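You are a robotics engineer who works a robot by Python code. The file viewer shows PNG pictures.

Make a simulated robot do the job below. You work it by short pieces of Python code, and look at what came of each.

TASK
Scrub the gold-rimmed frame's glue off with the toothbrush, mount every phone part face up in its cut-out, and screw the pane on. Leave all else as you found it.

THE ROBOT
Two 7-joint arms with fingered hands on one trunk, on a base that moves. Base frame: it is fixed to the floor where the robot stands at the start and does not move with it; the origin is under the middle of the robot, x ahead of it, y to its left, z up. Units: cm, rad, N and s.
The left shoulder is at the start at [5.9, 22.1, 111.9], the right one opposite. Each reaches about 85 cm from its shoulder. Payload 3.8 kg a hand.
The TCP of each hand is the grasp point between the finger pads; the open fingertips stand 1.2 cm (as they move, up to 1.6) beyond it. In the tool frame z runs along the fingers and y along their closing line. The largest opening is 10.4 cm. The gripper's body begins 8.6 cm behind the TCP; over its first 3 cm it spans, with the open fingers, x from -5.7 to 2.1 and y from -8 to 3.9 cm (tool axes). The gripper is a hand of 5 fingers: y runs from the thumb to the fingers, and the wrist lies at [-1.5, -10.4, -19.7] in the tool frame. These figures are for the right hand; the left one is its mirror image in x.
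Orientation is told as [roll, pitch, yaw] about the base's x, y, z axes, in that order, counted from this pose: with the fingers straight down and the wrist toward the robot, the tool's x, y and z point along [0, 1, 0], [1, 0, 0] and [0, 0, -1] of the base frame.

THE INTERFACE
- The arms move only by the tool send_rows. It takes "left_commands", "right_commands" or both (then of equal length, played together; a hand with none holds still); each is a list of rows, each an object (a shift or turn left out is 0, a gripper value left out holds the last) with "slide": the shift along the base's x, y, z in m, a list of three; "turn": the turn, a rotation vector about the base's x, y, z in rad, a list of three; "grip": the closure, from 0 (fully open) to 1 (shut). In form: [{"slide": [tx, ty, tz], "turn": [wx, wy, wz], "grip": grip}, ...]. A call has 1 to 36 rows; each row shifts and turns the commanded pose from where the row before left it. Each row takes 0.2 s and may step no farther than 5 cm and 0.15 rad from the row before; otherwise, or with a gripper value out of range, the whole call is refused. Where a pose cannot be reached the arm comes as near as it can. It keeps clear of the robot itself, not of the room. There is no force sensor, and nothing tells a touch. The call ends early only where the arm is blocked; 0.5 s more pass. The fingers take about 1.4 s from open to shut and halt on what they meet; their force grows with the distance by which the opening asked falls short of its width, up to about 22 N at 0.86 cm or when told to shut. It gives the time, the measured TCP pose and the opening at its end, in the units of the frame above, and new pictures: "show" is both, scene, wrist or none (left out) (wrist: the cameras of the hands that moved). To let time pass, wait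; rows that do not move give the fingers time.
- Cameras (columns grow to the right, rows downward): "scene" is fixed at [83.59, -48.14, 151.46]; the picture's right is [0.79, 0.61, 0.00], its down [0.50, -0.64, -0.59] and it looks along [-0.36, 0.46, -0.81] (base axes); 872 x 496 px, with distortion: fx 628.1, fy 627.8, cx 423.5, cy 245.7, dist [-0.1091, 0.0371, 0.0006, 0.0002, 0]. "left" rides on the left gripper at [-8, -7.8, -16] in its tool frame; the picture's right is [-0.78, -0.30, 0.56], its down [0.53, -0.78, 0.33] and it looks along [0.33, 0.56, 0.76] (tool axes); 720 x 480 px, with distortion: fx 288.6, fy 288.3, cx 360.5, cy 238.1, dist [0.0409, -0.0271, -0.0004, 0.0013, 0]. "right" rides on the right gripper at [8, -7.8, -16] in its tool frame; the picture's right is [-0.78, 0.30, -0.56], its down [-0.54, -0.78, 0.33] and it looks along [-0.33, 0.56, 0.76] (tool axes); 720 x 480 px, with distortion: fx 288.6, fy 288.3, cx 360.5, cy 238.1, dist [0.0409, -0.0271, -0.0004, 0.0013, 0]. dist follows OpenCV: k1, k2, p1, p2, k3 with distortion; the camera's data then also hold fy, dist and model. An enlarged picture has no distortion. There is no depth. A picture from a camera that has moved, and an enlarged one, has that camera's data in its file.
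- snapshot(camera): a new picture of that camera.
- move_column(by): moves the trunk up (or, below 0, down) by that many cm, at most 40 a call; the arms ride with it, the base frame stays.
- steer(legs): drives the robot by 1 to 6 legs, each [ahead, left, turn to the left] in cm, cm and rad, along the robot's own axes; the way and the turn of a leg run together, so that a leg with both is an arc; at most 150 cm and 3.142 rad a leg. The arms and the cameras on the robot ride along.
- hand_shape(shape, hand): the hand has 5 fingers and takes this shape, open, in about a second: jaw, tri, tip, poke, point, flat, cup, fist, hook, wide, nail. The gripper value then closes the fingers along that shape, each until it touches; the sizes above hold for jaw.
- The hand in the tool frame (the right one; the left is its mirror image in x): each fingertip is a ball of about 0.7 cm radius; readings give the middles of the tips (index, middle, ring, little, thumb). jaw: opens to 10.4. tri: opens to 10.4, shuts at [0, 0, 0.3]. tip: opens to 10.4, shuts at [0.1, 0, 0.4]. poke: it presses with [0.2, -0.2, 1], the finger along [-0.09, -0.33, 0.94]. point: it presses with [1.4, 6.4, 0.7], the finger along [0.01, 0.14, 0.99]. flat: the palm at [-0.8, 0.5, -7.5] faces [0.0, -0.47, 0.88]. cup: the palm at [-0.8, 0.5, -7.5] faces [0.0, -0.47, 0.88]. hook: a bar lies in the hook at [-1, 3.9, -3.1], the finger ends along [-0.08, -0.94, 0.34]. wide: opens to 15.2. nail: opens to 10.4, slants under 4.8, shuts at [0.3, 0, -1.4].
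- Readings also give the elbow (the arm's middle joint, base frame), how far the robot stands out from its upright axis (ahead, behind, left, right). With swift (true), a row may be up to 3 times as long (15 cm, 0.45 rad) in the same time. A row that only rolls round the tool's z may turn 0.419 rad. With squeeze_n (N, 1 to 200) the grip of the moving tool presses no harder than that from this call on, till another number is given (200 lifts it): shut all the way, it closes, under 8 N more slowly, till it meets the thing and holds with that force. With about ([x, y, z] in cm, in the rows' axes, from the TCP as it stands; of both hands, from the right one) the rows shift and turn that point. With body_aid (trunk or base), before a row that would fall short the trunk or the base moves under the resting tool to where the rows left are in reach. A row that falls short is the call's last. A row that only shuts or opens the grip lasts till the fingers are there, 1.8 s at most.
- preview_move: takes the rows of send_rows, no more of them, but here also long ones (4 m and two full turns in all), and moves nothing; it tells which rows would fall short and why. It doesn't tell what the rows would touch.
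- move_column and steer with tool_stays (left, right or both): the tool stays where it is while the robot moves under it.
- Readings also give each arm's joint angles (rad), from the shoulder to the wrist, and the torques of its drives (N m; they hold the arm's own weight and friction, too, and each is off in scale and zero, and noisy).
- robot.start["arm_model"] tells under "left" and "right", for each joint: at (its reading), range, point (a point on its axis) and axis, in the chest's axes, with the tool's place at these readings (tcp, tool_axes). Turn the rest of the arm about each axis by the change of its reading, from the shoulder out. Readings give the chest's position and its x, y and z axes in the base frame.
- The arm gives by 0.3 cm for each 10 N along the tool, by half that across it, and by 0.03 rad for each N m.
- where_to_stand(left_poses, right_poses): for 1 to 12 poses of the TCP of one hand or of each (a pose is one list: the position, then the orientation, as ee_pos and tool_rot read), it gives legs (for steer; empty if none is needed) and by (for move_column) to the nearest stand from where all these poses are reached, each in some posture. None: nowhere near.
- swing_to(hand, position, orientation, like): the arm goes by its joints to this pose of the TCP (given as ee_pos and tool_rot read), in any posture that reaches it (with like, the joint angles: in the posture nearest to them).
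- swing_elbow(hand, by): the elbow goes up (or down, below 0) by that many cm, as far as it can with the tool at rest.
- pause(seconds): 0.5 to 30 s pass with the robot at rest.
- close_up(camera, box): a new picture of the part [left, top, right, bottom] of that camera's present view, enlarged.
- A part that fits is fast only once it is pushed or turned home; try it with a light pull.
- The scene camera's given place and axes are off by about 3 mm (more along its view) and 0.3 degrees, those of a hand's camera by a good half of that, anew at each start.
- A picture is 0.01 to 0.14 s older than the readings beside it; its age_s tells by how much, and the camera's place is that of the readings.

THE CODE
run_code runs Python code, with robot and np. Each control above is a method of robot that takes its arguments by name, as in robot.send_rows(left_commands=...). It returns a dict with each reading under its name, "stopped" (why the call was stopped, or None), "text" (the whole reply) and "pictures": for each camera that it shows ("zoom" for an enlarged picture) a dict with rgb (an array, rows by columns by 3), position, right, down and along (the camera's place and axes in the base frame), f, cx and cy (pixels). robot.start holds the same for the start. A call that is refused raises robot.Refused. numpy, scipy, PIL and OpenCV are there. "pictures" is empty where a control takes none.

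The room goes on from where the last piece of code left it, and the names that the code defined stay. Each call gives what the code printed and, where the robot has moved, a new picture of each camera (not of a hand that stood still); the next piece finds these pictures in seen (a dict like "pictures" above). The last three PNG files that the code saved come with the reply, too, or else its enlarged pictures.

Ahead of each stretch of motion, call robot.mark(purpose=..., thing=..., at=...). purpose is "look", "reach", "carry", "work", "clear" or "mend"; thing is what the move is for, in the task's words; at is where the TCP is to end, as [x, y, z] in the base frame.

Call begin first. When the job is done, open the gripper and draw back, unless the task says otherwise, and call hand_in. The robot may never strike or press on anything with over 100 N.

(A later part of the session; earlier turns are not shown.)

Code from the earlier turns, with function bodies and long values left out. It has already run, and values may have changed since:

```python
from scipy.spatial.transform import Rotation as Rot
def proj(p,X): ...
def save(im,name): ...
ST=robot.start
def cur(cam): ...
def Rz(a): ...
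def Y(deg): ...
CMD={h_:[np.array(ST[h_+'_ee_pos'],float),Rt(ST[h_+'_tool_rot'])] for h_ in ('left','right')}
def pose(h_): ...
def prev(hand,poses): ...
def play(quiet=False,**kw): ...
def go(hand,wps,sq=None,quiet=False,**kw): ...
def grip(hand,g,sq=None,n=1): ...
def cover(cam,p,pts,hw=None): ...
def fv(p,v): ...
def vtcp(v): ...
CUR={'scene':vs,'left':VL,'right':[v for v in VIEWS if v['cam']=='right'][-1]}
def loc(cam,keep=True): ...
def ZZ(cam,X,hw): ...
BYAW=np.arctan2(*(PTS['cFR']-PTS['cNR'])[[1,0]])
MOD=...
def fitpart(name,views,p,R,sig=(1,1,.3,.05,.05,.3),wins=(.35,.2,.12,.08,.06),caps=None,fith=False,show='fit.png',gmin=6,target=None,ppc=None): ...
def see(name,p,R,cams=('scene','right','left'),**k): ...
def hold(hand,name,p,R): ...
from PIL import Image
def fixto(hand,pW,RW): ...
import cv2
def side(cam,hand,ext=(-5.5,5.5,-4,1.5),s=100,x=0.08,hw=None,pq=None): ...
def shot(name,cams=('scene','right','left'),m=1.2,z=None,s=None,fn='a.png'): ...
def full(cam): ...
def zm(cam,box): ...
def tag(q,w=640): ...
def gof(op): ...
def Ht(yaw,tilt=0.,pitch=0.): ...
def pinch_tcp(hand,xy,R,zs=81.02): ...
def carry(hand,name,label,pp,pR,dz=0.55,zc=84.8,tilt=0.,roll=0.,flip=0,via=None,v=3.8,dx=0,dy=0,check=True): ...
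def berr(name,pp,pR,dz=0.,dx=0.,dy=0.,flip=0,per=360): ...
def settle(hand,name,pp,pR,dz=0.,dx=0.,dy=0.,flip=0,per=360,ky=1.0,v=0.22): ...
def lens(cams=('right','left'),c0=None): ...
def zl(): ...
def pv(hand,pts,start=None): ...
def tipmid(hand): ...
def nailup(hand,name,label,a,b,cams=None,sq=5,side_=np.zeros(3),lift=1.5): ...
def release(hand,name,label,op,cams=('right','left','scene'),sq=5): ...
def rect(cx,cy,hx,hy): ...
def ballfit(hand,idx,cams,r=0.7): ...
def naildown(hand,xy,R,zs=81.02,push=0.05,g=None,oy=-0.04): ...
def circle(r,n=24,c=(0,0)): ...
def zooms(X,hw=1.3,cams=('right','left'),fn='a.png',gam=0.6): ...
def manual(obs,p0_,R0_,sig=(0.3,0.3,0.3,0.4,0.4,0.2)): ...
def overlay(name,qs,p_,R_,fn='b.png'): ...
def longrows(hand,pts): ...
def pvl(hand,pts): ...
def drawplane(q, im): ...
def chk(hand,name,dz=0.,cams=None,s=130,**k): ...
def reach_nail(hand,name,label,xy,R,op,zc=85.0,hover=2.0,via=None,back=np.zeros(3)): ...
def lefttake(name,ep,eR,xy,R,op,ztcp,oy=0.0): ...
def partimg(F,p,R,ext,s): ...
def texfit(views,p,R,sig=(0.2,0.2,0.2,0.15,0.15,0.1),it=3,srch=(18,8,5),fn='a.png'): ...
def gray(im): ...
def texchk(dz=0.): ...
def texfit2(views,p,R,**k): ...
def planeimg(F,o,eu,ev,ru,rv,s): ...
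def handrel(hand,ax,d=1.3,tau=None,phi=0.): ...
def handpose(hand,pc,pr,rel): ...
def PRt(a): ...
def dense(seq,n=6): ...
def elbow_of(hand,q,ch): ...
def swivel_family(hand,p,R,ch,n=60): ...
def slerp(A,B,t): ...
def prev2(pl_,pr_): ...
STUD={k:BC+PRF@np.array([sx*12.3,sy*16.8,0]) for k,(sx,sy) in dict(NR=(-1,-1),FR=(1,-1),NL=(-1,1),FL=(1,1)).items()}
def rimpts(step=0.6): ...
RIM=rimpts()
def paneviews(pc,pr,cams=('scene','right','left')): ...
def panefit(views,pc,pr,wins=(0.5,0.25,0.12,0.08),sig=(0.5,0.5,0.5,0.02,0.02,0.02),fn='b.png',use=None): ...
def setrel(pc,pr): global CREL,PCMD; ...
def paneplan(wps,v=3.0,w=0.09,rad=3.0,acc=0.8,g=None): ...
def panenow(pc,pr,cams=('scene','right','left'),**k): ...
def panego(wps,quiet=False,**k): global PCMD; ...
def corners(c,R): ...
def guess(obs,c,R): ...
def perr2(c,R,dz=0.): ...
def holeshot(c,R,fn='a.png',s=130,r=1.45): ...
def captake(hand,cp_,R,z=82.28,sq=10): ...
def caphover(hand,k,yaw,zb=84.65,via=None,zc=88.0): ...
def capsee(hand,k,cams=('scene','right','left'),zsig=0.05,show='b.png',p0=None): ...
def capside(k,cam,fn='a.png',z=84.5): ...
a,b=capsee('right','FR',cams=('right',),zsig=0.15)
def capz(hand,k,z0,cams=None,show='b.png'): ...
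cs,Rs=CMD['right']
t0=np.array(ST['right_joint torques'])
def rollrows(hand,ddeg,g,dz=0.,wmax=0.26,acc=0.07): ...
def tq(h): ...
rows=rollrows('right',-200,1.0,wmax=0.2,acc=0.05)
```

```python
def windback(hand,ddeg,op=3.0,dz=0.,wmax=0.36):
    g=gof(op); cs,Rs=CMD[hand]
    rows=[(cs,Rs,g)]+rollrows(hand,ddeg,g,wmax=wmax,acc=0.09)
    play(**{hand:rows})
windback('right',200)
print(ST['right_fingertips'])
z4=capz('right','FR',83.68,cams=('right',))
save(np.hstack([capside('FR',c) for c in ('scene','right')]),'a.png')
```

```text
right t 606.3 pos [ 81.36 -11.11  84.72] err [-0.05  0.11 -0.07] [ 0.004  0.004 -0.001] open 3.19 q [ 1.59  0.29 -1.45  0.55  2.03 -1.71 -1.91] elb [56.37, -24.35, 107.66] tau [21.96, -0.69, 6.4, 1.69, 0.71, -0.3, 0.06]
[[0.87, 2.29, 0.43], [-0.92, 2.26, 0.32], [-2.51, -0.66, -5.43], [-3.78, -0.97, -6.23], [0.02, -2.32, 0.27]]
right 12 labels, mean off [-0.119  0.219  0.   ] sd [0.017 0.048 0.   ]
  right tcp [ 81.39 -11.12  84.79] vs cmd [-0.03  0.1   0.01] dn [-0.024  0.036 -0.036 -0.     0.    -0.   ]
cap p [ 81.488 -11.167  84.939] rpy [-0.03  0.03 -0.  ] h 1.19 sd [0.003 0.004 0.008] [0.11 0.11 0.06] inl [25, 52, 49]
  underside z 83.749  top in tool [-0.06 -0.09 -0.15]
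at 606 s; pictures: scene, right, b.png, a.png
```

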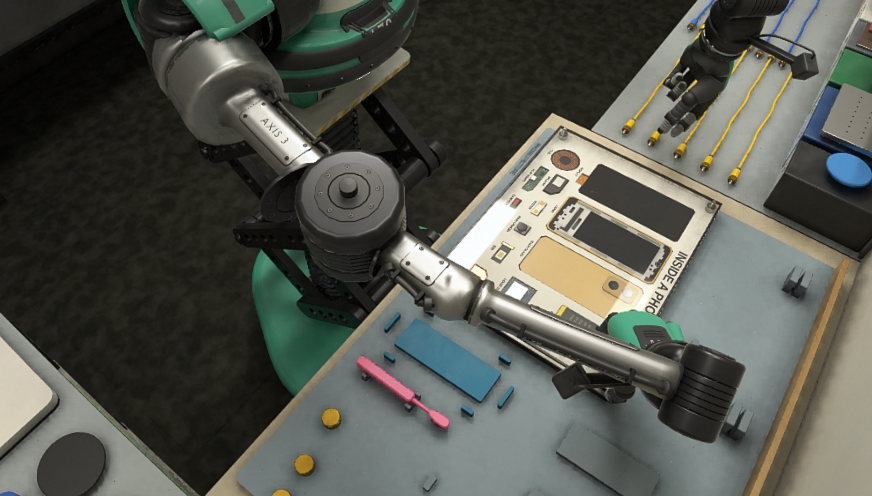

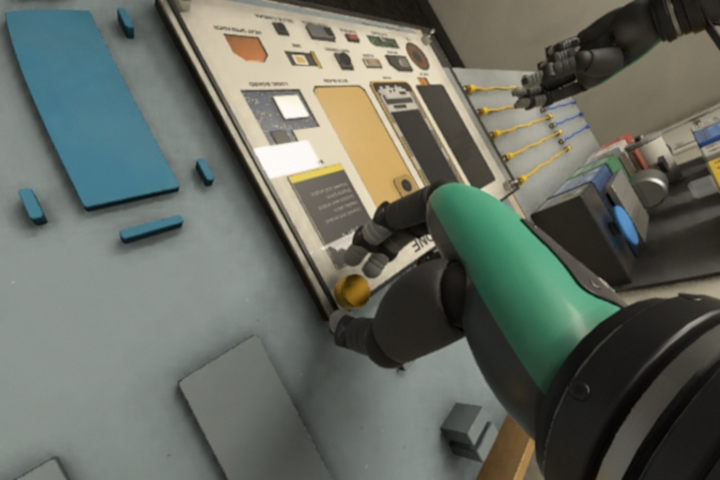

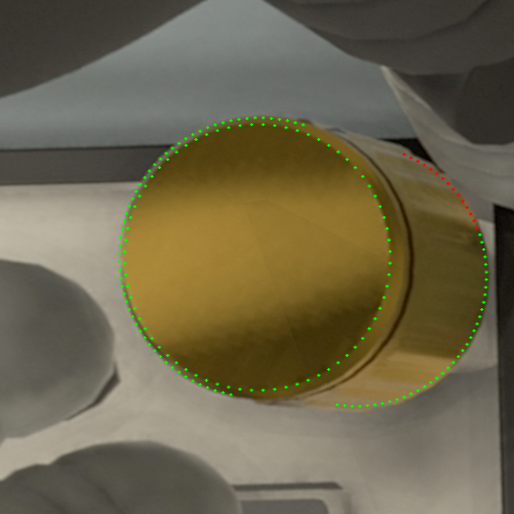

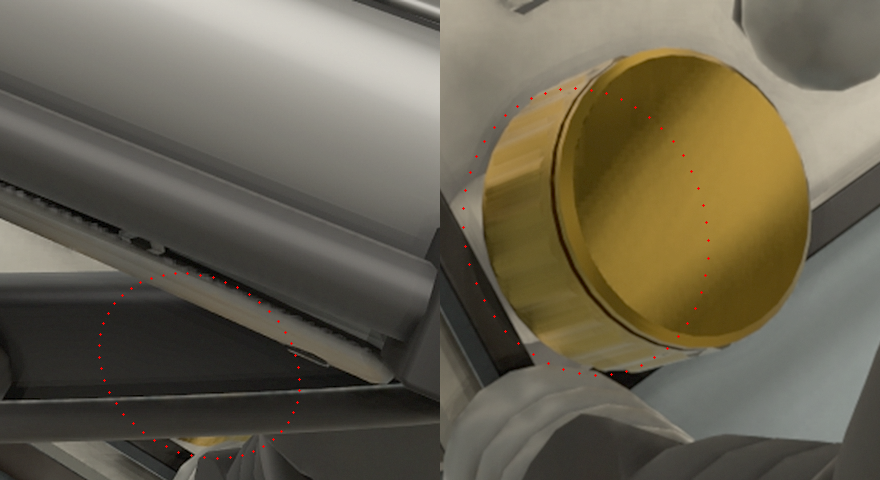

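```python
PANE=[np.array([68.724,5.19,83.33]),Rz(BYAW+np.radians(0.07))]
def capz2(hand,k,z0,show='b.png'):
    loc(hand); sx,sy=dict(NR=(-1,-1),FR=(1,-1),NL=(-1,1),FL=(1,1))[k]
    near=lambda P:(np.abs(P[:,0]-sx*13.35)<7)&(np.abs(P[:,1]-sy*17.85)<7)
    W=PANE[0]+RIM[0][near(RIM[0])]@PANE[1].T
    F=[fv(q,CUR[hand]) for q in cover(hand,cur(hand),W,60)]
    c,R=panefit([F],*PANE,wins=(0.25,0.12,0.06),sig=(0.3,0.3,1e-4,1e-5,1e-5,1e-5),use=lambda vi,P:near(P)); d=(c-PANE[0])[:2]
    a,b=see('cap',np.array([*(STUD[k][:2]+d),z0+1.19]),np.eye(3),cams=(hand,),sig=(0.002,0.002,0.3,0.002,0.002,0.001),wins=(0.12,0.08,0.05),show=show)
    print('  underside z %.3f'%(a[2]-1.19)); return a[2]-1.19
ZH=[capz2('right','FR',83.74)]
def stroke(hand,ddeg,sq=10,dz=0.,wmax=0.3):
    cs,Rs=CMD[hand]; t0=tq(hand)
    rows=[(cs,Rs,1.0)]+rollrows(hand,ddeg,1.0,dz=dz,wmax=wmax,acc=0.07)
    t=prev(hand,rows)
    if 'every row' not in t: print(t); return False
    play(squeeze_n=sq,**{hand:rows}); print('  tips',np.array(ST[hand+'_fingertips'])[[0,1,4]].tolist()); return True
if stroke('right',-240):
    windback('right',240)
    ZH.append(capz2('right','FR',83.67))
    save(np.hstack([capside('FR',c) for c in ('scene','right')]),'a.png')
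print(ZH)
```

```text
right 12 labels, mean off [-0.118  0.219  0.   ] sd [0.017 0.048 0.   ]
  right tcp [ 81.39 -11.13  84.79] vs cmd [-0.03  0.1   0.01] dn [-0.024  0.037 -0.036 -0.     0.    -0.   ]
pane [68.721  5.187 83.33 ] d [-0.003 -0.003 -0.   ] [-0.  0. -0.] sd [0.016 0.009 0.   ] [0. 0. 0.]
   view 0  far n4 -0.002±0.029 right n11 0.000±0.002
cap p [ 81.486 -11.17   84.94 ] rpy [-0.04  0.04  0.  ] h 1.19 sd [0.002 0.002 0.007] [0.11 0.11 0.06] inl [32, 51, 55]
  underside z 83.750
right t 611.1 pos [ 81.41 -11.22  84.68] err [-0.    0.   -0.11] [-0.001 -0.001 -0.006] open 1.69 q [ 1.64  0.1  -1.65  0.75  1.25 -2.01  2.62] elb [57.18, -18.24, 108.77] tau [21.89, -0.34, 6.76, 0.8, -0.12, -1.63, -0.12]
  tips [[0.86, 1.2, 0.36], [-0.9, 1.26, 0.27], [0.02, -1.56, 0.19]]
right t 615.8 pos [ 81.33 -11.25  84.8 ] err [-0.08 -0.03  0.01] [0.004 0.004 0.   ] open 3.07 q [ 1.6   0.29 -1.49  0.54  2.07 -1.71 -1.92] elb [56.19, -24.55, 108.22] tau [21.63, -0.14, 5.85, 1.28, 0.71, -0.47, 0.0]
right 12 labels, mean off [-0.108  0.107  0.   ] sd [0.013 0.024 0.   ]
  right tcp [ 81.42 -11.14  84.82] vs cmd [0.   0.08 0.03] dn [ 0.047  0.045  0.017 -0.001  0.     0.001]
pane [68.737  5.199 83.33 ] d [0.013 0.009 0.   ] [-0.  0.  0.] sd [0.019 0.009 0.   ] [0. 0. 0.]
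   view 0  far n5 -0.013±0.039 right n11 -0.002±0.004
cap p [ 81.5   -11.157  84.885] rpy [-0.02  0.03  0.  ] h 1.19 sd [0.002 0.002 0.007] [0.11 0.11 0.06] inl [19, 55, 47]
  underside z 83.695
[np.float64(83.74995220852968), np.float64(83.69472569762634)]
at 616 s; pictures: scene, b.png, a.png
```

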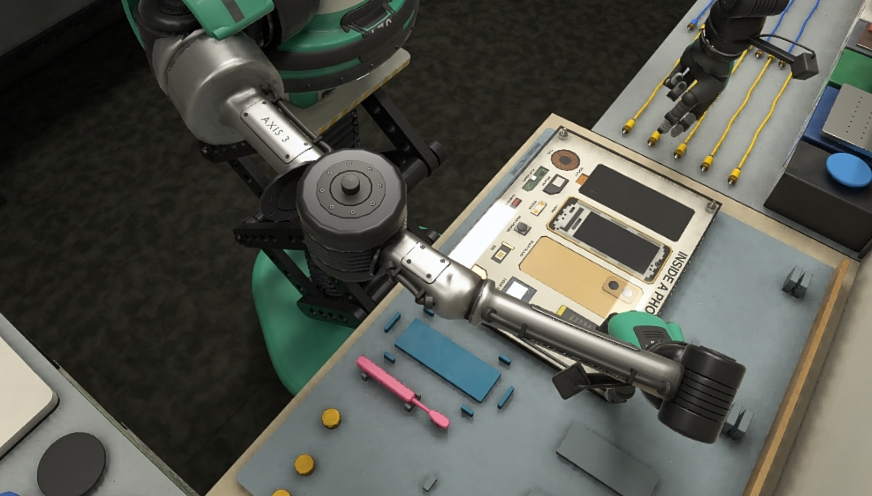

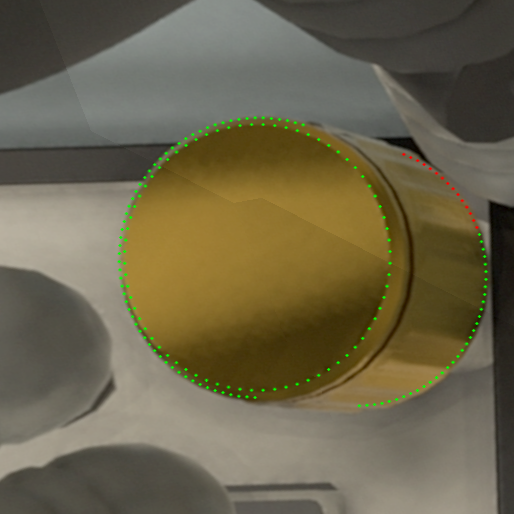

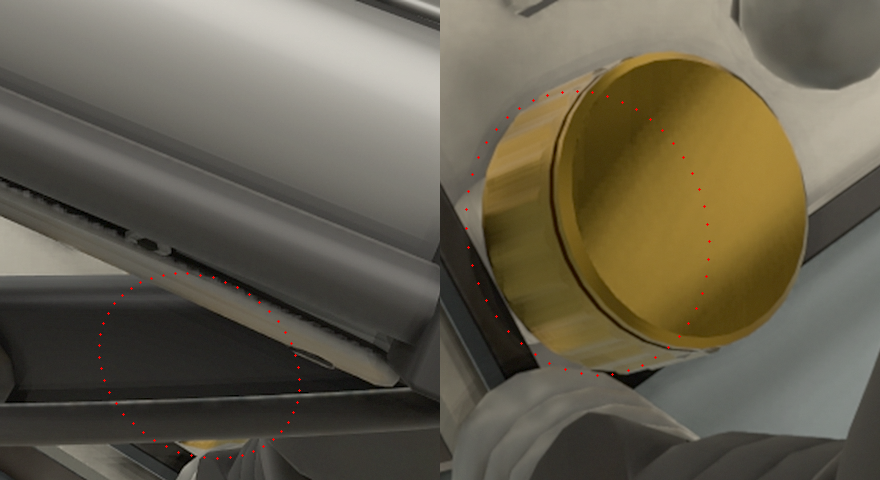

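```python
import inspect
robot.mark(purpose='work',thing='screw cap of the pane (far right)',at=[81.41,-11.2,84.75])
for i in range(2):
    if not stroke('right',-235,sq=10,dz=-0.03): break
    windback('right',235)
    ZH.append(capz2('right','FR',ZH[-1]-0.06))
print(ZH)
```

```text
right t 620.9 pos [ 81.38 -11.22  84.66] err [-0.03  0.   -0.1 ] [ 0.    -0.001 -0.005] open 1.57 q [ 1.63  0.14 -1.62  0.85  1.19 -2.01  2.58] elb [56.89, -20.16, 108.69] tau [18.67, -0.6, 7.07, 1.42, 0.36, -1.82, -0.04]
  tips [[0.84, 1.33, 0.36], [-0.92, 1.3, 0.4], [0.02, -1.72, 0.35]]
right t 625.4 pos [ 81.41 -11.2   84.91] err [-0.    0.02  0.15] [ 0.004  0.006 -0.002] open 3.0 q [ 1.6   0.28 -1.51  0.53  2.09 -1.7  -1.92] elb [56.15, -23.93, 108.29] tau [22.06, -0.81, 6.1, 0.98, 0.72, -0.51, 0.07]
right 12 labels, mean off [ 0.125 -0.051  0.   ] sd [0.013 0.032 0.   ]
  right tcp [ 81.45 -11.1   84.94] vs cmd [0.04 0.13 0.19] dn [ 0.036 -0.03  -0.005 -0.     0.     0.001]
pane [68.732  5.21  83.33 ] d [0.008 0.02  0.   ] [-0.  0. -0.] sd [0.015 0.008 0.   ] [0. 0. 0.]
   view 0  far n6 -0.007±0.052 right n11 -0.000±0.002
cap p [ 81.497 -11.147  84.791] rpy [-0.01  0.02  0.  ] h 1.19 sd [0.002 0.002 0.008] [0.11 0.11 0.06] inl [26, 44, 41]
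  underside z 83.601
right t 630.4 pos [ 81.45 -11.39  84.81] err [ 0.04 -0.17  0.08] [-0.01  -0.001 -0.001] open 1.22 q [ 1.66  0.13 -1.68  0.85  1.25 -1.99  2.59] elb [56.89, -19.56, 109.34] tau [19.52, -1.31, 7.71, 0.92, 0.4, -1.33, -0.09]
  tips [[0.89, 1.21, 0.44], [-0.86, 1.28, 0.47], [0.01, -1.63, 0.24]]
right t 634.9 pos [ 81.23 -11.29  84.84] err [-0.18 -0.07  0.11] [ 0.007  0.007 -0.001] open 3.04 q [ 1.61  0.3  -1.52  0.57  2.1  -1.7  -1.91] elb [56.48, -24.99, 108.33] tau [22.25, -0.86, 6.28, 1.33, 0.74, -0.38, 0.1]
right 12 labels, mean off [-0.091  0.103  0.   ] sd [0.006 0.009 0.   ]
  right tcp [ 81.37 -11.17  84.84] vs cmd [-0.04  0.05  0.11] dn [ 0.048  0.086  0.025 -0.     0.    -0.   ]
pane [68.696  5.207 83.33 ] d [-0.028  0.017  0.   ] [-0.  0. -0.] sd [0.015 0.009 0.   ] [0. 0. 0.]
   view 0  far n6 -0.006±0.040 right n11 -0.002±0.005
cap p [ 81.461 -11.15   84.714] rpy [-0.02  0.02  0.  ] h 1.19 sd [0.002 0.002 0.007] [0.11 0.11 0.06] inl [30, 45, 38]
  underside z 83.524
[np.float64(83.74995220852968), np.float64(83.69472569762634), np.float64(83.60120833296573), np.float64(83.52384254830753)]
at 635 s; pictures: scene, b.png
```

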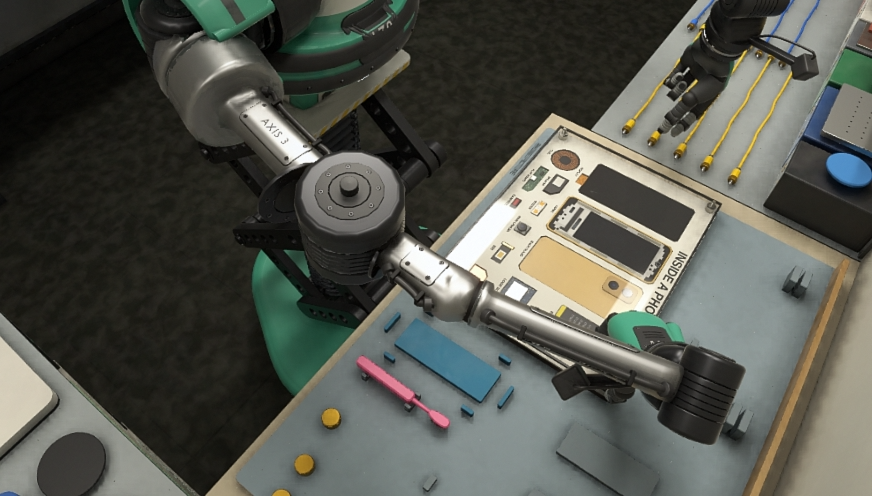

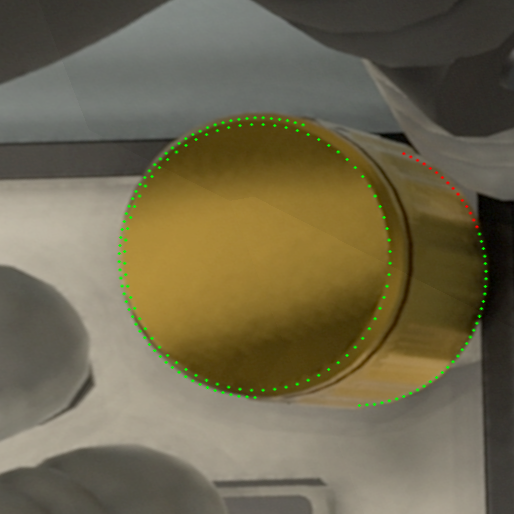

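```python
robot.mark(purpose='work',thing='screw cap of the pane (far right)',at=[81.41,-11.2,84.72])
q0=ZZ('right',np.array([*STUD['FR'][:2],84.7]),40); Image.fromarray(q0['rgb']).save('c.png')
stroke('right',-230,sq=15,dz=0.0)
print(ST['right_torques'] if 'right_torques' in ST else [k for k in ST if 'right' in k])
q1=ZZ('right',np.array([*STUD['FR'][:2],84.7]),70); Image.fromarray(q1['rgb']).save('a.png')
```

```text
right t 639.8 pos [ 81.56 -11.27  84.74] err [ 0.15 -0.05  0.01] [-0.004  0.    -0.007] open 1.35 q [ 1.64  0.17 -1.63  0.91  1.17 -2.    2.53] elb [57.14, -20.68, 108.47] tau [19.63, -0.64, 7.54, 1.42, 0.3, -1.72, -0.09]
  tips [[0.91, 1.08, 0.41], [-0.93, 1.26, 0.43], [-0.06, -1.6, 0.22]]
['right_ee_pos', 'right_tool_rot', 'right_opening', 'right_shape', 'right_fingertips', 'right_joint angles', 'right_joint torques', 'right_elbow', "right joints allow a turn about the tool's z of"]
at 640 s; pictures: scene, right, c.png, a.png
```

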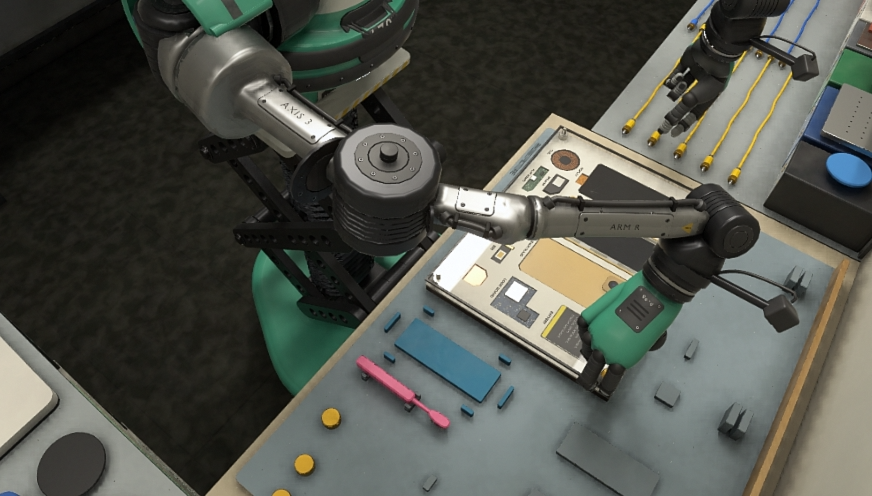

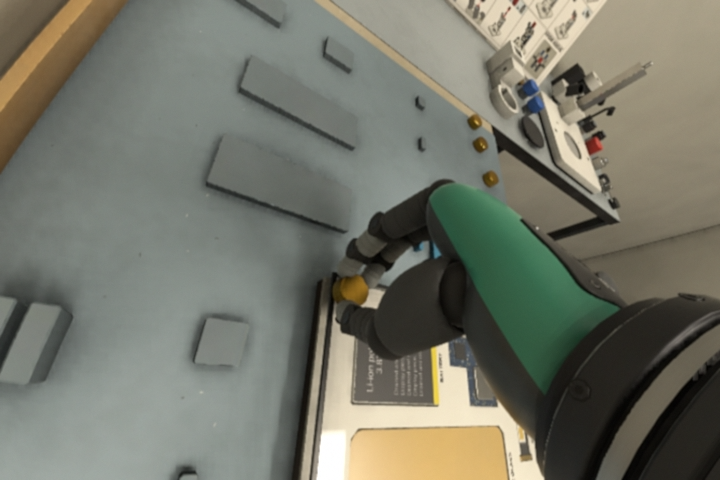

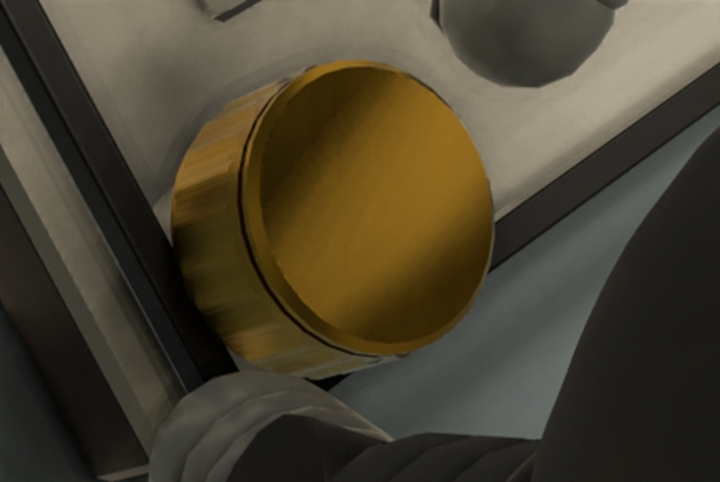

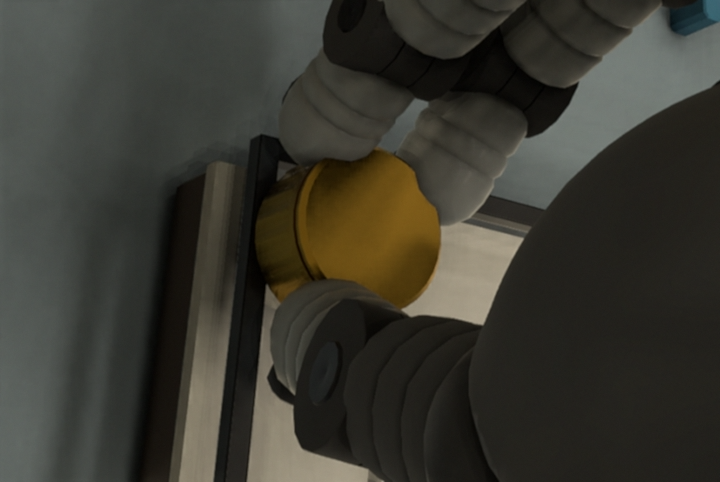

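```python
print(ST['right_joint torques'], ST["right joints allow a turn about the tool's z of"])
z=capz2('right','FR',83.48)
```

```text
[19.63, -0.64, 7.54, 1.42, 0.3, -1.72, -0.09] [0.349, -4.189]
right 1 labels, mean off [-0.174 -0.066  0.   ] sd [0. 0. 0.]
  right tcp [ 81.51 -11.24  84.79] vs cmd [ 0.09 -0.01  0.07] dn [0. 0. 0. 0. 0. 0.]
pane [68.611  5.187 83.33 ] d [-0.113 -0.003  0.   ] [-0. -0. -0.] sd [0.015 0.3   0.   ] [0. 0. 0.]
   view 0  far n5 -0.000±0.002
cap p [ 81.376 -11.17   84.501] rpy [-0.01 -0.   -0.  ] h 1.19 sd [0.002 0.002 0.014] [0.11 0.11 0.06] inl [7, 12, 12]
  underside z 83.311
at 640 s; pictures: b.png
```

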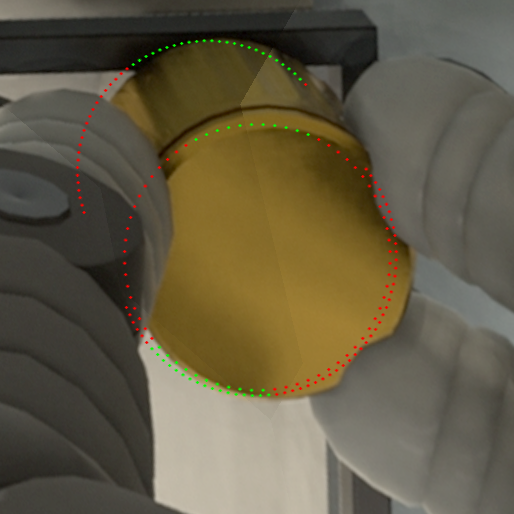

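```python
qa=ZZ('right',np.array([*STUD['FR'][:2],84.3]),24)
im=np.clip(255*(qa['rgb']/255.)**0.6,0,255).astype(np.uint8); Image.fromarray(im).save('a.png')
print(MOD['cap'].keys())
```

```text
dict_keys(['poly', 'h', 'H', 'inner'])
at 640 s; pictures: a.png
```

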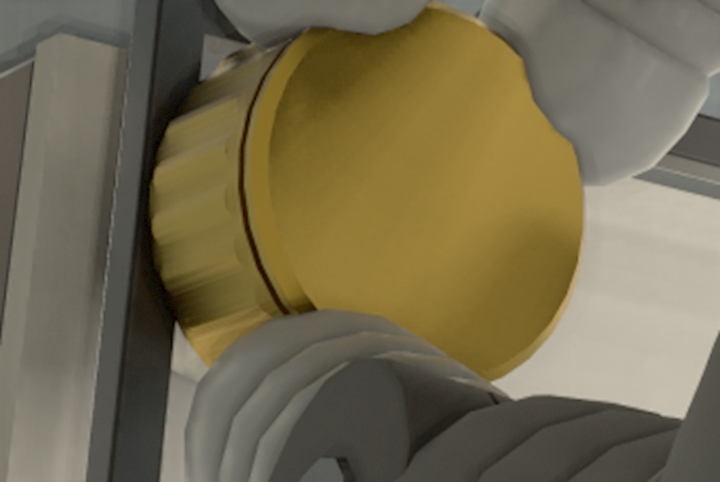

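```python
def knurl(hand,k,zb=83.48,show=None):
    """unwrapped side of the cap on stud k, by world angle; also the cap's centre as this camera sees it"""
    loc(hand)
    q=ZZ(hand,np.array([*STUD[k][:2],zb+0.8]),24)
    a,b=fitpart('cap',[q],np.array([*STUD[k][:2],zb+1.19]),np.eye(3),sig=(0.3,0.3,0.001,0.001,0.001,0.001),wins=(0.25,0.12,0.06),show=show)
    cam=np.array(q['position']); th0=np.degrees(np.arctan2(*(cam-a)[[1,0]]))
    th=np.arange(np.round(th0/10)*10-70,np.round(th0/10)*10+70,0.25); zz=np.linspace(zb+1.15,zb-0.05,90)
    T,Z=np.meshgrid(np.radians(th),zz)
    u=proj(q,np.c_[a[0]+1.08*np.cos(T.ravel()),a[1]+1.08*np.sin(T.ravel()),Z.ravel()]).reshape(*T.shape,2).astype(np.float32)
    im=cv2.remap(q['rgb'],u[...,0],u[...,1],cv2.INTER_LINEAR)
    yaw=np.degrees(np.arctan2(*(pose(hand)[1][:2,1])[::-1]))
    return th,im,yaw
def kshow(Ks,fn='a.png'):
    lo=min(k[0][0] for k in Ks); hi=max(k[0][-1] for k in Ks); W=int((hi-lo)*4)+1; out=[]
    for th,im,yaw in Ks:
        o=np.zeros((im.shape[0]+4,W,3),np.uint8); x=int((th[0]-lo)*4); o[:im.shape[0],x:x+im.shape[1]]=np.clip(255*(im/255.)**0.6,0,255); out.append(o)
    o=np.vstack(out); o=cv2.resize(o,None,fx=1.6,fy=1.6); Image.fromarray(o).save(fn); print([round(k[2],1) for k in Ks],lo,hi)
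K0=knurl('right','FR')
play(squeeze_n=15,right=rollrows('right',-7,1.0))
K1=knurl('right','FR',show='b.png')
kshow([K0,K1])
```

```text
right 1 labels, mean off [-0.174 -0.066  0.   ] sd [0. 0. 0.]
  right tcp [ 81.51 -11.24  84.79] vs cmd [ 0.09 -0.01  0.07] dn [0. 0. 0. 0. 0. 0.]
Traceback (most recent call last):
  File "code301", line 18, in <module>
    K0=knurl('right','FR')
  File "code301", line 5, in knurl
    a,b=fitpart('cap',[q],np.array([*STUD[k][:2],zb+1.19]),np.eye(3),sig=(0.3,0.3,0.001,0.001,0.001,0.001),wins=(0.25,0.12,0.06),show=show)
        ~~~~~~~^^^^^^^^^^^^^^^^^^^^^^^^^^^^^^^^^^^^^^^^^^^^^^^^^^^^^^^^^^^^^^^^^^^^^^^^^^^^^^^^^^^^^^^^^^^^^^^^^^^^^^^^^^^^^^^^^^^^^^^^^^^^
  File "code85", line 67, in fitpart
    cpos=F[0]['position'];P,T_=modelpts(m,p,R,cpos,h,d);W=p+loc3(P,h)@R.T;ok=~occluded(cpos,W,caps)
         ~^^^
KeyError: 0
at 640 s; pictures: 8450_zoom.png, 8451_zoom.png, 8453_zoom.png
```

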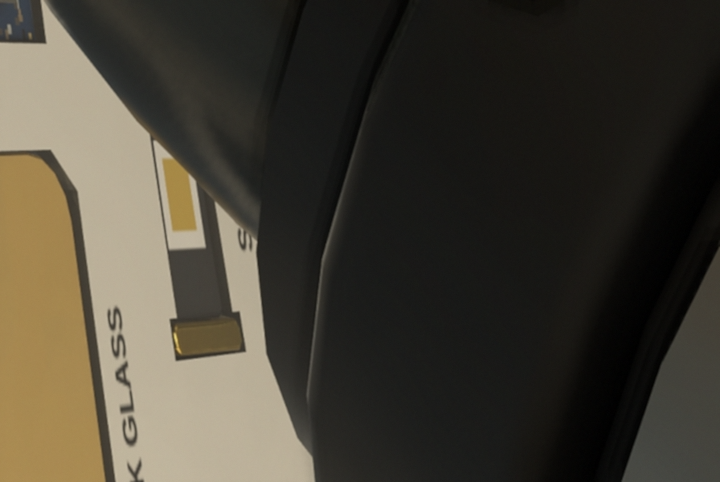

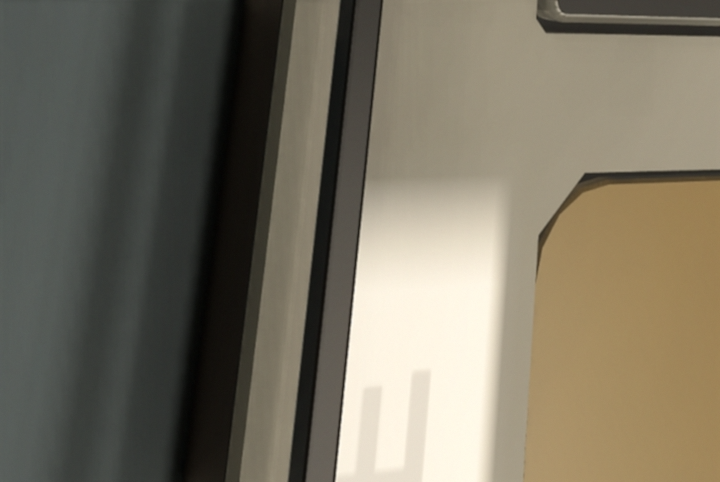

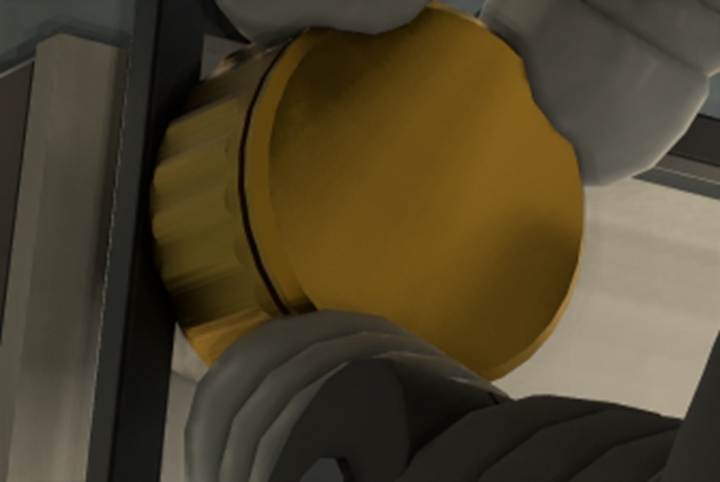

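```python
def knurl(hand,k,zb=83.48,show='b.png'):
    """unwrapped side of the cap on stud k, by world angle"""
    loc(hand)
    q=ZZ(hand,np.array([*STUD[k][:2],zb+0.8]),24)
    a,b=fitpart('cap',[[q]],np.array([*STUD[k][:2],zb+1.19]),np.eye(3),sig=(0.3,0.3,0.001,0.001,0.001,0.001),wins=(0.25,0.12,0.06),show=show)
    cam=np.array(q['position']); th0=np.degrees(np.arctan2(*(cam-a)[[1,0]]))
    th=np.arange(np.round(th0/10)*10-70,np.round(th0/10)*10+70,0.25); zz=np.linspace(zb+1.15,zb-0.05,90)
    T,Z=np.meshgrid(np.radians(th),zz)
    u=proj(q,np.c_[a[0]+1.08*np.cos(T.ravel()),a[1]+1.08*np.sin(T.ravel()),Z.ravel()]).reshape(*T.shape,2).astype(np.float32)
    im=cv2.remap(q['rgb'],u[...,0],u[...,1],cv2.INTER_LINEAR)
    yaw=np.degrees(np.arctan2(*(pose(hand)[1][:2,1])[::-1]))
    return th,im,yaw,q
def kshow(Ks,fn='a.png'):
    lo=min(k[0][0] for k in Ks); hi=max(k[0][-1] for k in Ks); W=int((hi-lo)*4)+2; out=[]
    for th,im,yaw,_ in Ks:
        o=np.zeros((im.shape[0]+4,W,3),np.uint8); x=int((th[0]-lo)*4); o[:im.shape[0],x:x+im.shape[1]]=np.clip(255*(im/255.)**0.6,0,255); out.append(o)
    o=np.vstack(out); o=cv2.resize(o,None,fx=1.6,fy=1.6); Image.fromarray(o).save(fn); print([round(k[2],1) for k in Ks],lo,hi)
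K0=knurl('right','FR'); kshow([K0])
```

```text
right 1 labels, mean off [-0.174 -0.066  0.   ] sd [0. 0. 0.]
  right tcp [ 81.51 -11.24  84.79] vs cmd [ 0.09 -0.01  0.07] dn [0. 0. 0. 0. 0. 0.]
cap p [ 81.537 -11.053  84.67 ] rpy [0. 0. 0.] h 1.19 sd [0.008 0.018 0.001] [0.06 0.06 0.06] inl [32]
[np.float64(-105.1)] -40.0 99.75
at 640 s; pictures: b.png, a.png
```

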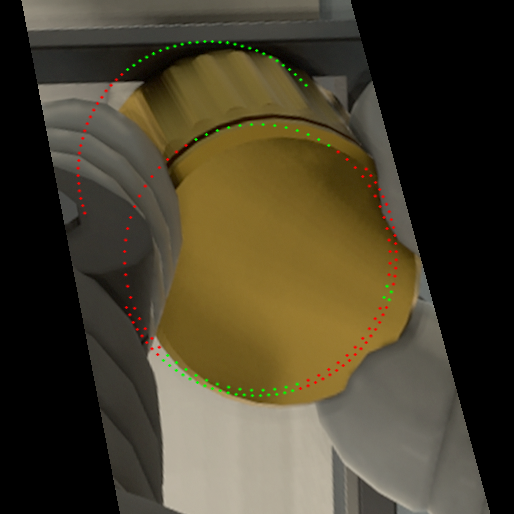

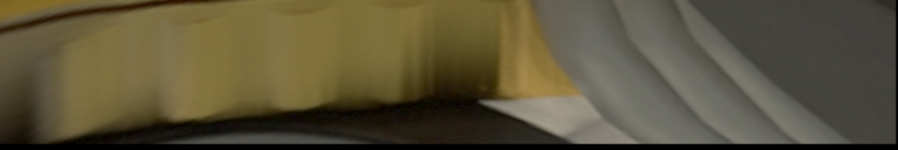

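```python
u=proj(fv(cur('right'),CUR['right']),np.array([[*STUD['FR'][:2],84.3]]))[0] if False else None
KBOX={'right':[322,268,382,308]}
def kpic(hand):
    r=robot.close_up(camera=hand,box=KBOX[hand]); im=r['pictures']['zoom']['rgb']
    return np.clip(255*(im/255.)**0.6,0,255).astype(np.uint8)
A0=kpic('right')
robot.mark(purpose='work',thing='screw cap of the pane (far right)',at=[81.41,-11.2,84.72])
play(squeeze_n=15,right=rollrows('right',-7,1.0))
A1=kpic('right')
Image.fromarray(np.hstack([A0[:,40:520],A1[:,40:520]])).save('a.png')
```

```text
right t 640.8 pos [ 81.54 -11.27  84.7 ] err [ 0.13 -0.05 -0.03] [-0.005 -0.005 -0.006] open 1.3 q [ 1.62  0.12 -1.6   0.81  1.18 -2.02  2.6 ] elb [57.19, -19.38, 108.56] tau [18.35, -1.1, 6.88, 1.05, 0.66, -2.03, -0.09]
at 641 s; pictures: scene, right, a.png
```

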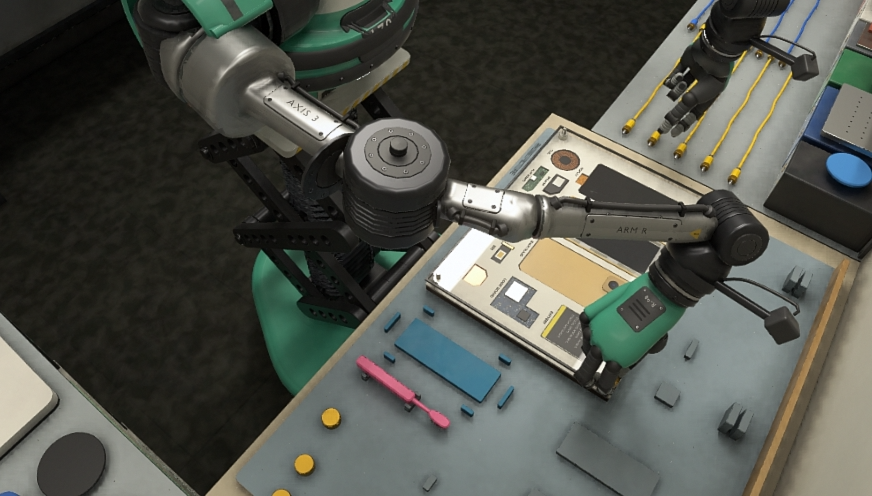

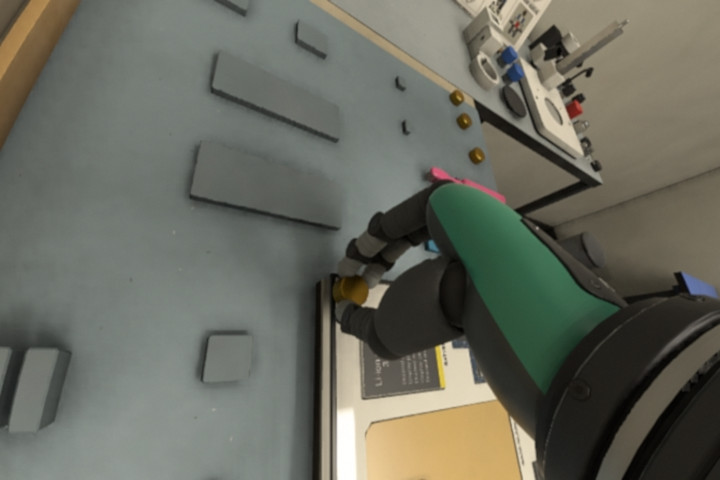

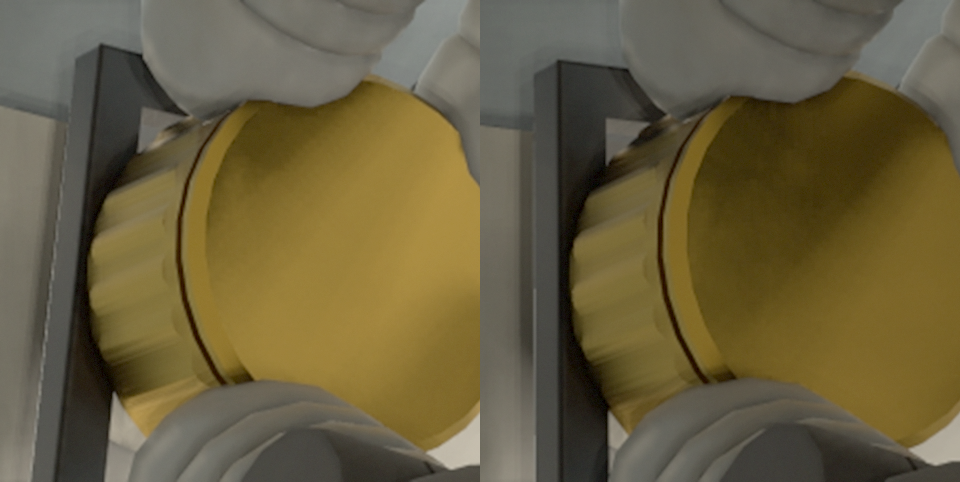

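```python
windback('right',237)
ZH.append(capz2('right','FR',83.46)); print(ZH)
Image.fromarray(capside('FR','scene')).save('a.png')
```

```text
right t 645.3 pos [ 81.36 -11.24  84.83] err [-0.05 -0.02  0.1 ] [0.005 0.009 0.001] open 3.18 q [ 1.6   0.28 -1.51  0.53  2.09 -1.7  -1.93] elb [56.25, -24.04, 108.1] tau [22.03, -0.75, 6.12, 1.18, 0.75, -0.43, 0.06]
right 12 labels, mean off [-0.141  0.081  0.   ] sd [0.013 0.021 0.   ]
  right tcp [ 81.42 -11.17  84.81] vs cmd [0.   0.05 0.08] dn [ 0.002  0.094 -0.001 -0.     0.001 -0.   ]
pane [68.726  5.213 83.33 ] d [0.002 0.023 0.   ] [-0. -0.  0.] sd [0.012 0.009 0.   ] [0. 0. 0.]
   view 0  far n6 -0.001±0.029 right n11 0.000±0.003
cap p [ 81.492 -11.143  84.667] rpy [-0.01  0.   -0.  ] h 1.19 sd [0.002 0.002 0.007] [0.11 0.11 0.06] inl [28, 46, 35]
  underside z 83.477
[np.float64(83.74995220852968), np.float64(83.69472569762634), np.float64(83.60120833296573), np.float64(83.52384254830753), np.float64(83.4765567225194)]
at 645 s; pictures: scene, right, b.png, a.png
```

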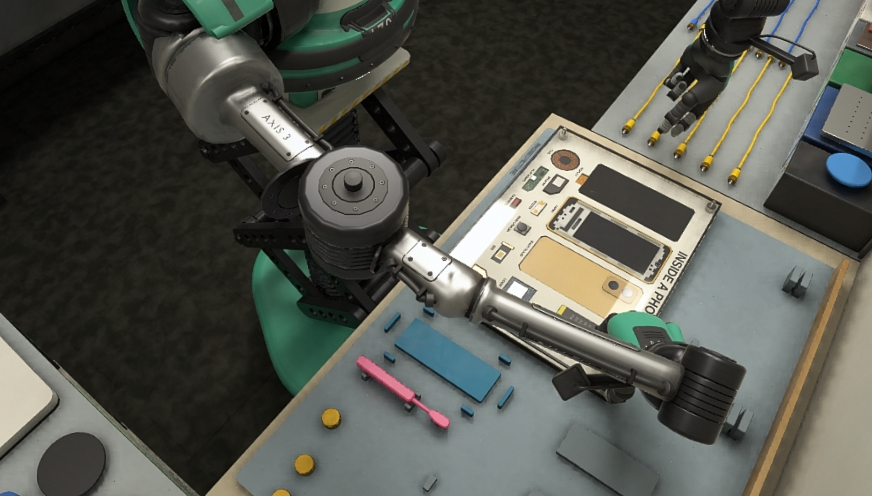

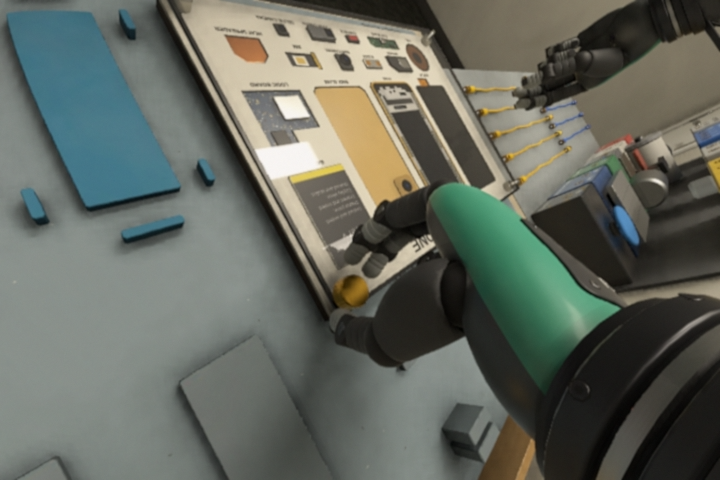

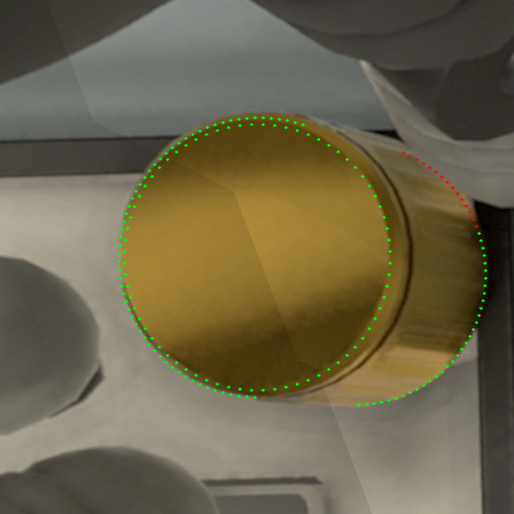

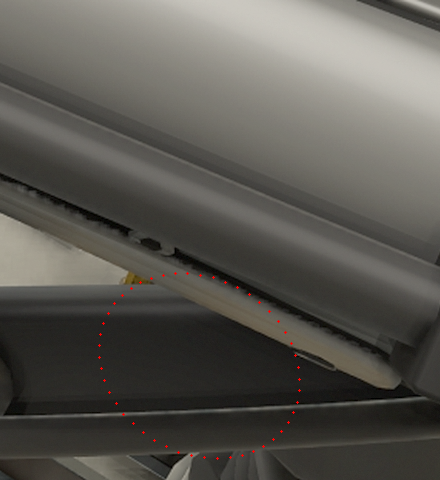

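```python
def kstrip(ims,fn='a.png'):
    Image.fromarray(np.hstack([cv2.resize(i[40:440,60:340],None,fx=1,fy=1) for i in ims])).save(fn)
robot.mark(purpose='work',thing='screw cap of the pane (far right)',at=[81.41,-11.2,84.72])
grip('right',1.0,sq=15); A0=kpic('right')
play(squeeze_n=15,right=rollrows('right',-150,1.0,wmax=0.3)); A1=kpic('right'); print(ST['right_fingertips'])
kstrip([A0,A1])
```

```text
right t 647.2 pos [ 81.47 -11.32  84.7 ] err [ 0.06 -0.1  -0.03] [ 0.     0.009 -0.001] open 1.65 q [ 1.6   0.27 -1.51  0.52  2.09 -1.71 -1.93] elb [56.35, -24.06, 108.39] tau [21.81, 0.08, 6.22, 1.02, 0.67, 0.06, -0.01]
tips [[0.95, 1.33, 0.3], [-0.9, 1.3, 0.29], [-2.46, -0.73, -6.06], [-3.63, -0.87, -6.61], [-0.04, -1.6, 0.3]]
right t 650.3 pos [ 81.77 -11.24  84.78] err [ 0.36 -0.02  0.05] [ 0.009 -0.013 -0.001] open 0.3 q [ 1.82  0.65 -1.87  1.71  0.91 -1.31  1.67] elb [52.85, -34.5, 112.65] tau [16.47, -1.67, 10.52, 1.58, 0.37, -0.24, -0.09]
[[0.82, 0.45, 0.28], [-0.92, 0.84, 0.36], [-2.5, -0.54, -6.56], [-3.64, -0.66, -6.98], [0.13, 0.03, -0.06]]
at 650 s; pictures: scene, right, a.png
```

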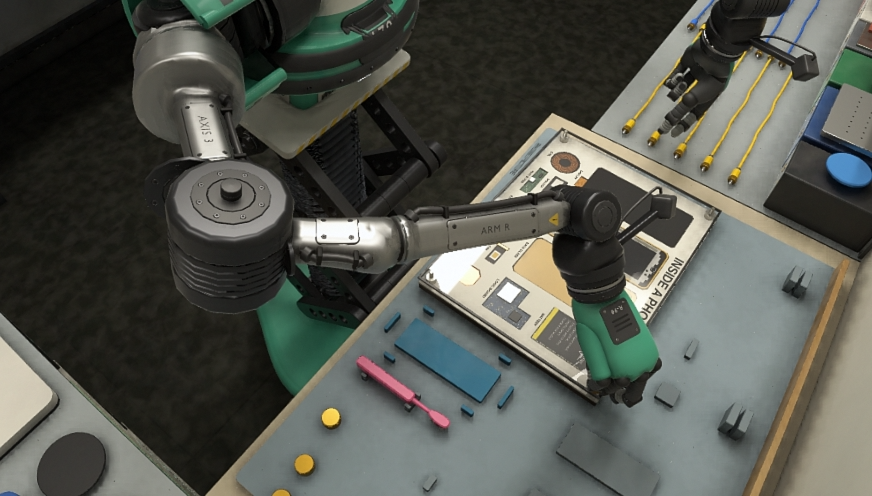

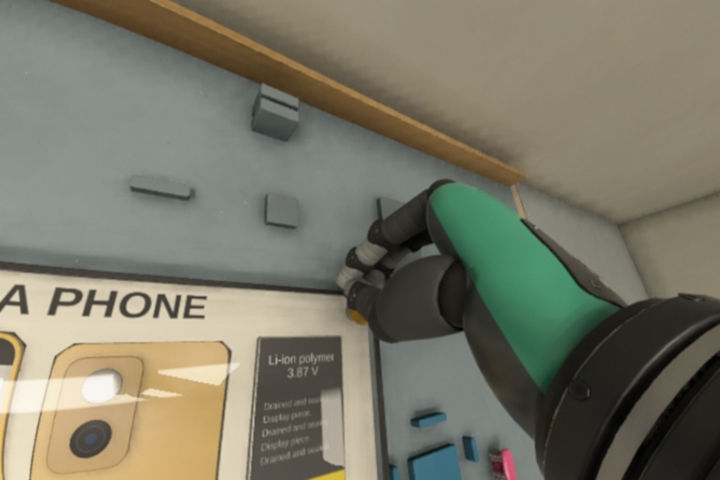

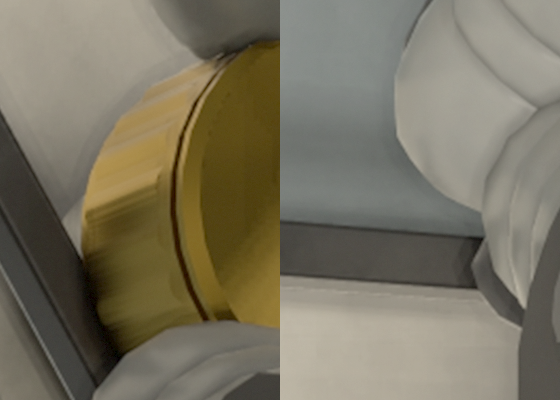

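```python
a=robot.close_up(camera='right',box=[300,250,420,330])['pictures']['zoom']['rgb']; Image.fromarray(np.clip(255*(a/255.)**0.7,0,255).astype(np.uint8)).save('a.png')
a=robot.close_up(camera='scene',box=[540,340,680,420])['pictures']['zoom']['rgb']; Image.fromarray(np.clip(255*(a/255.)**0.7,0,255).astype(np.uint8)).save('b.png')
a=robot.close_up(camera='scene',box=[400,100,760,420])['pictures']['zoom']['rgb']; Image.fromarray(a).save('c.png')
```

```text
at 650 s; pictures: a.png, b.png, c.png
```

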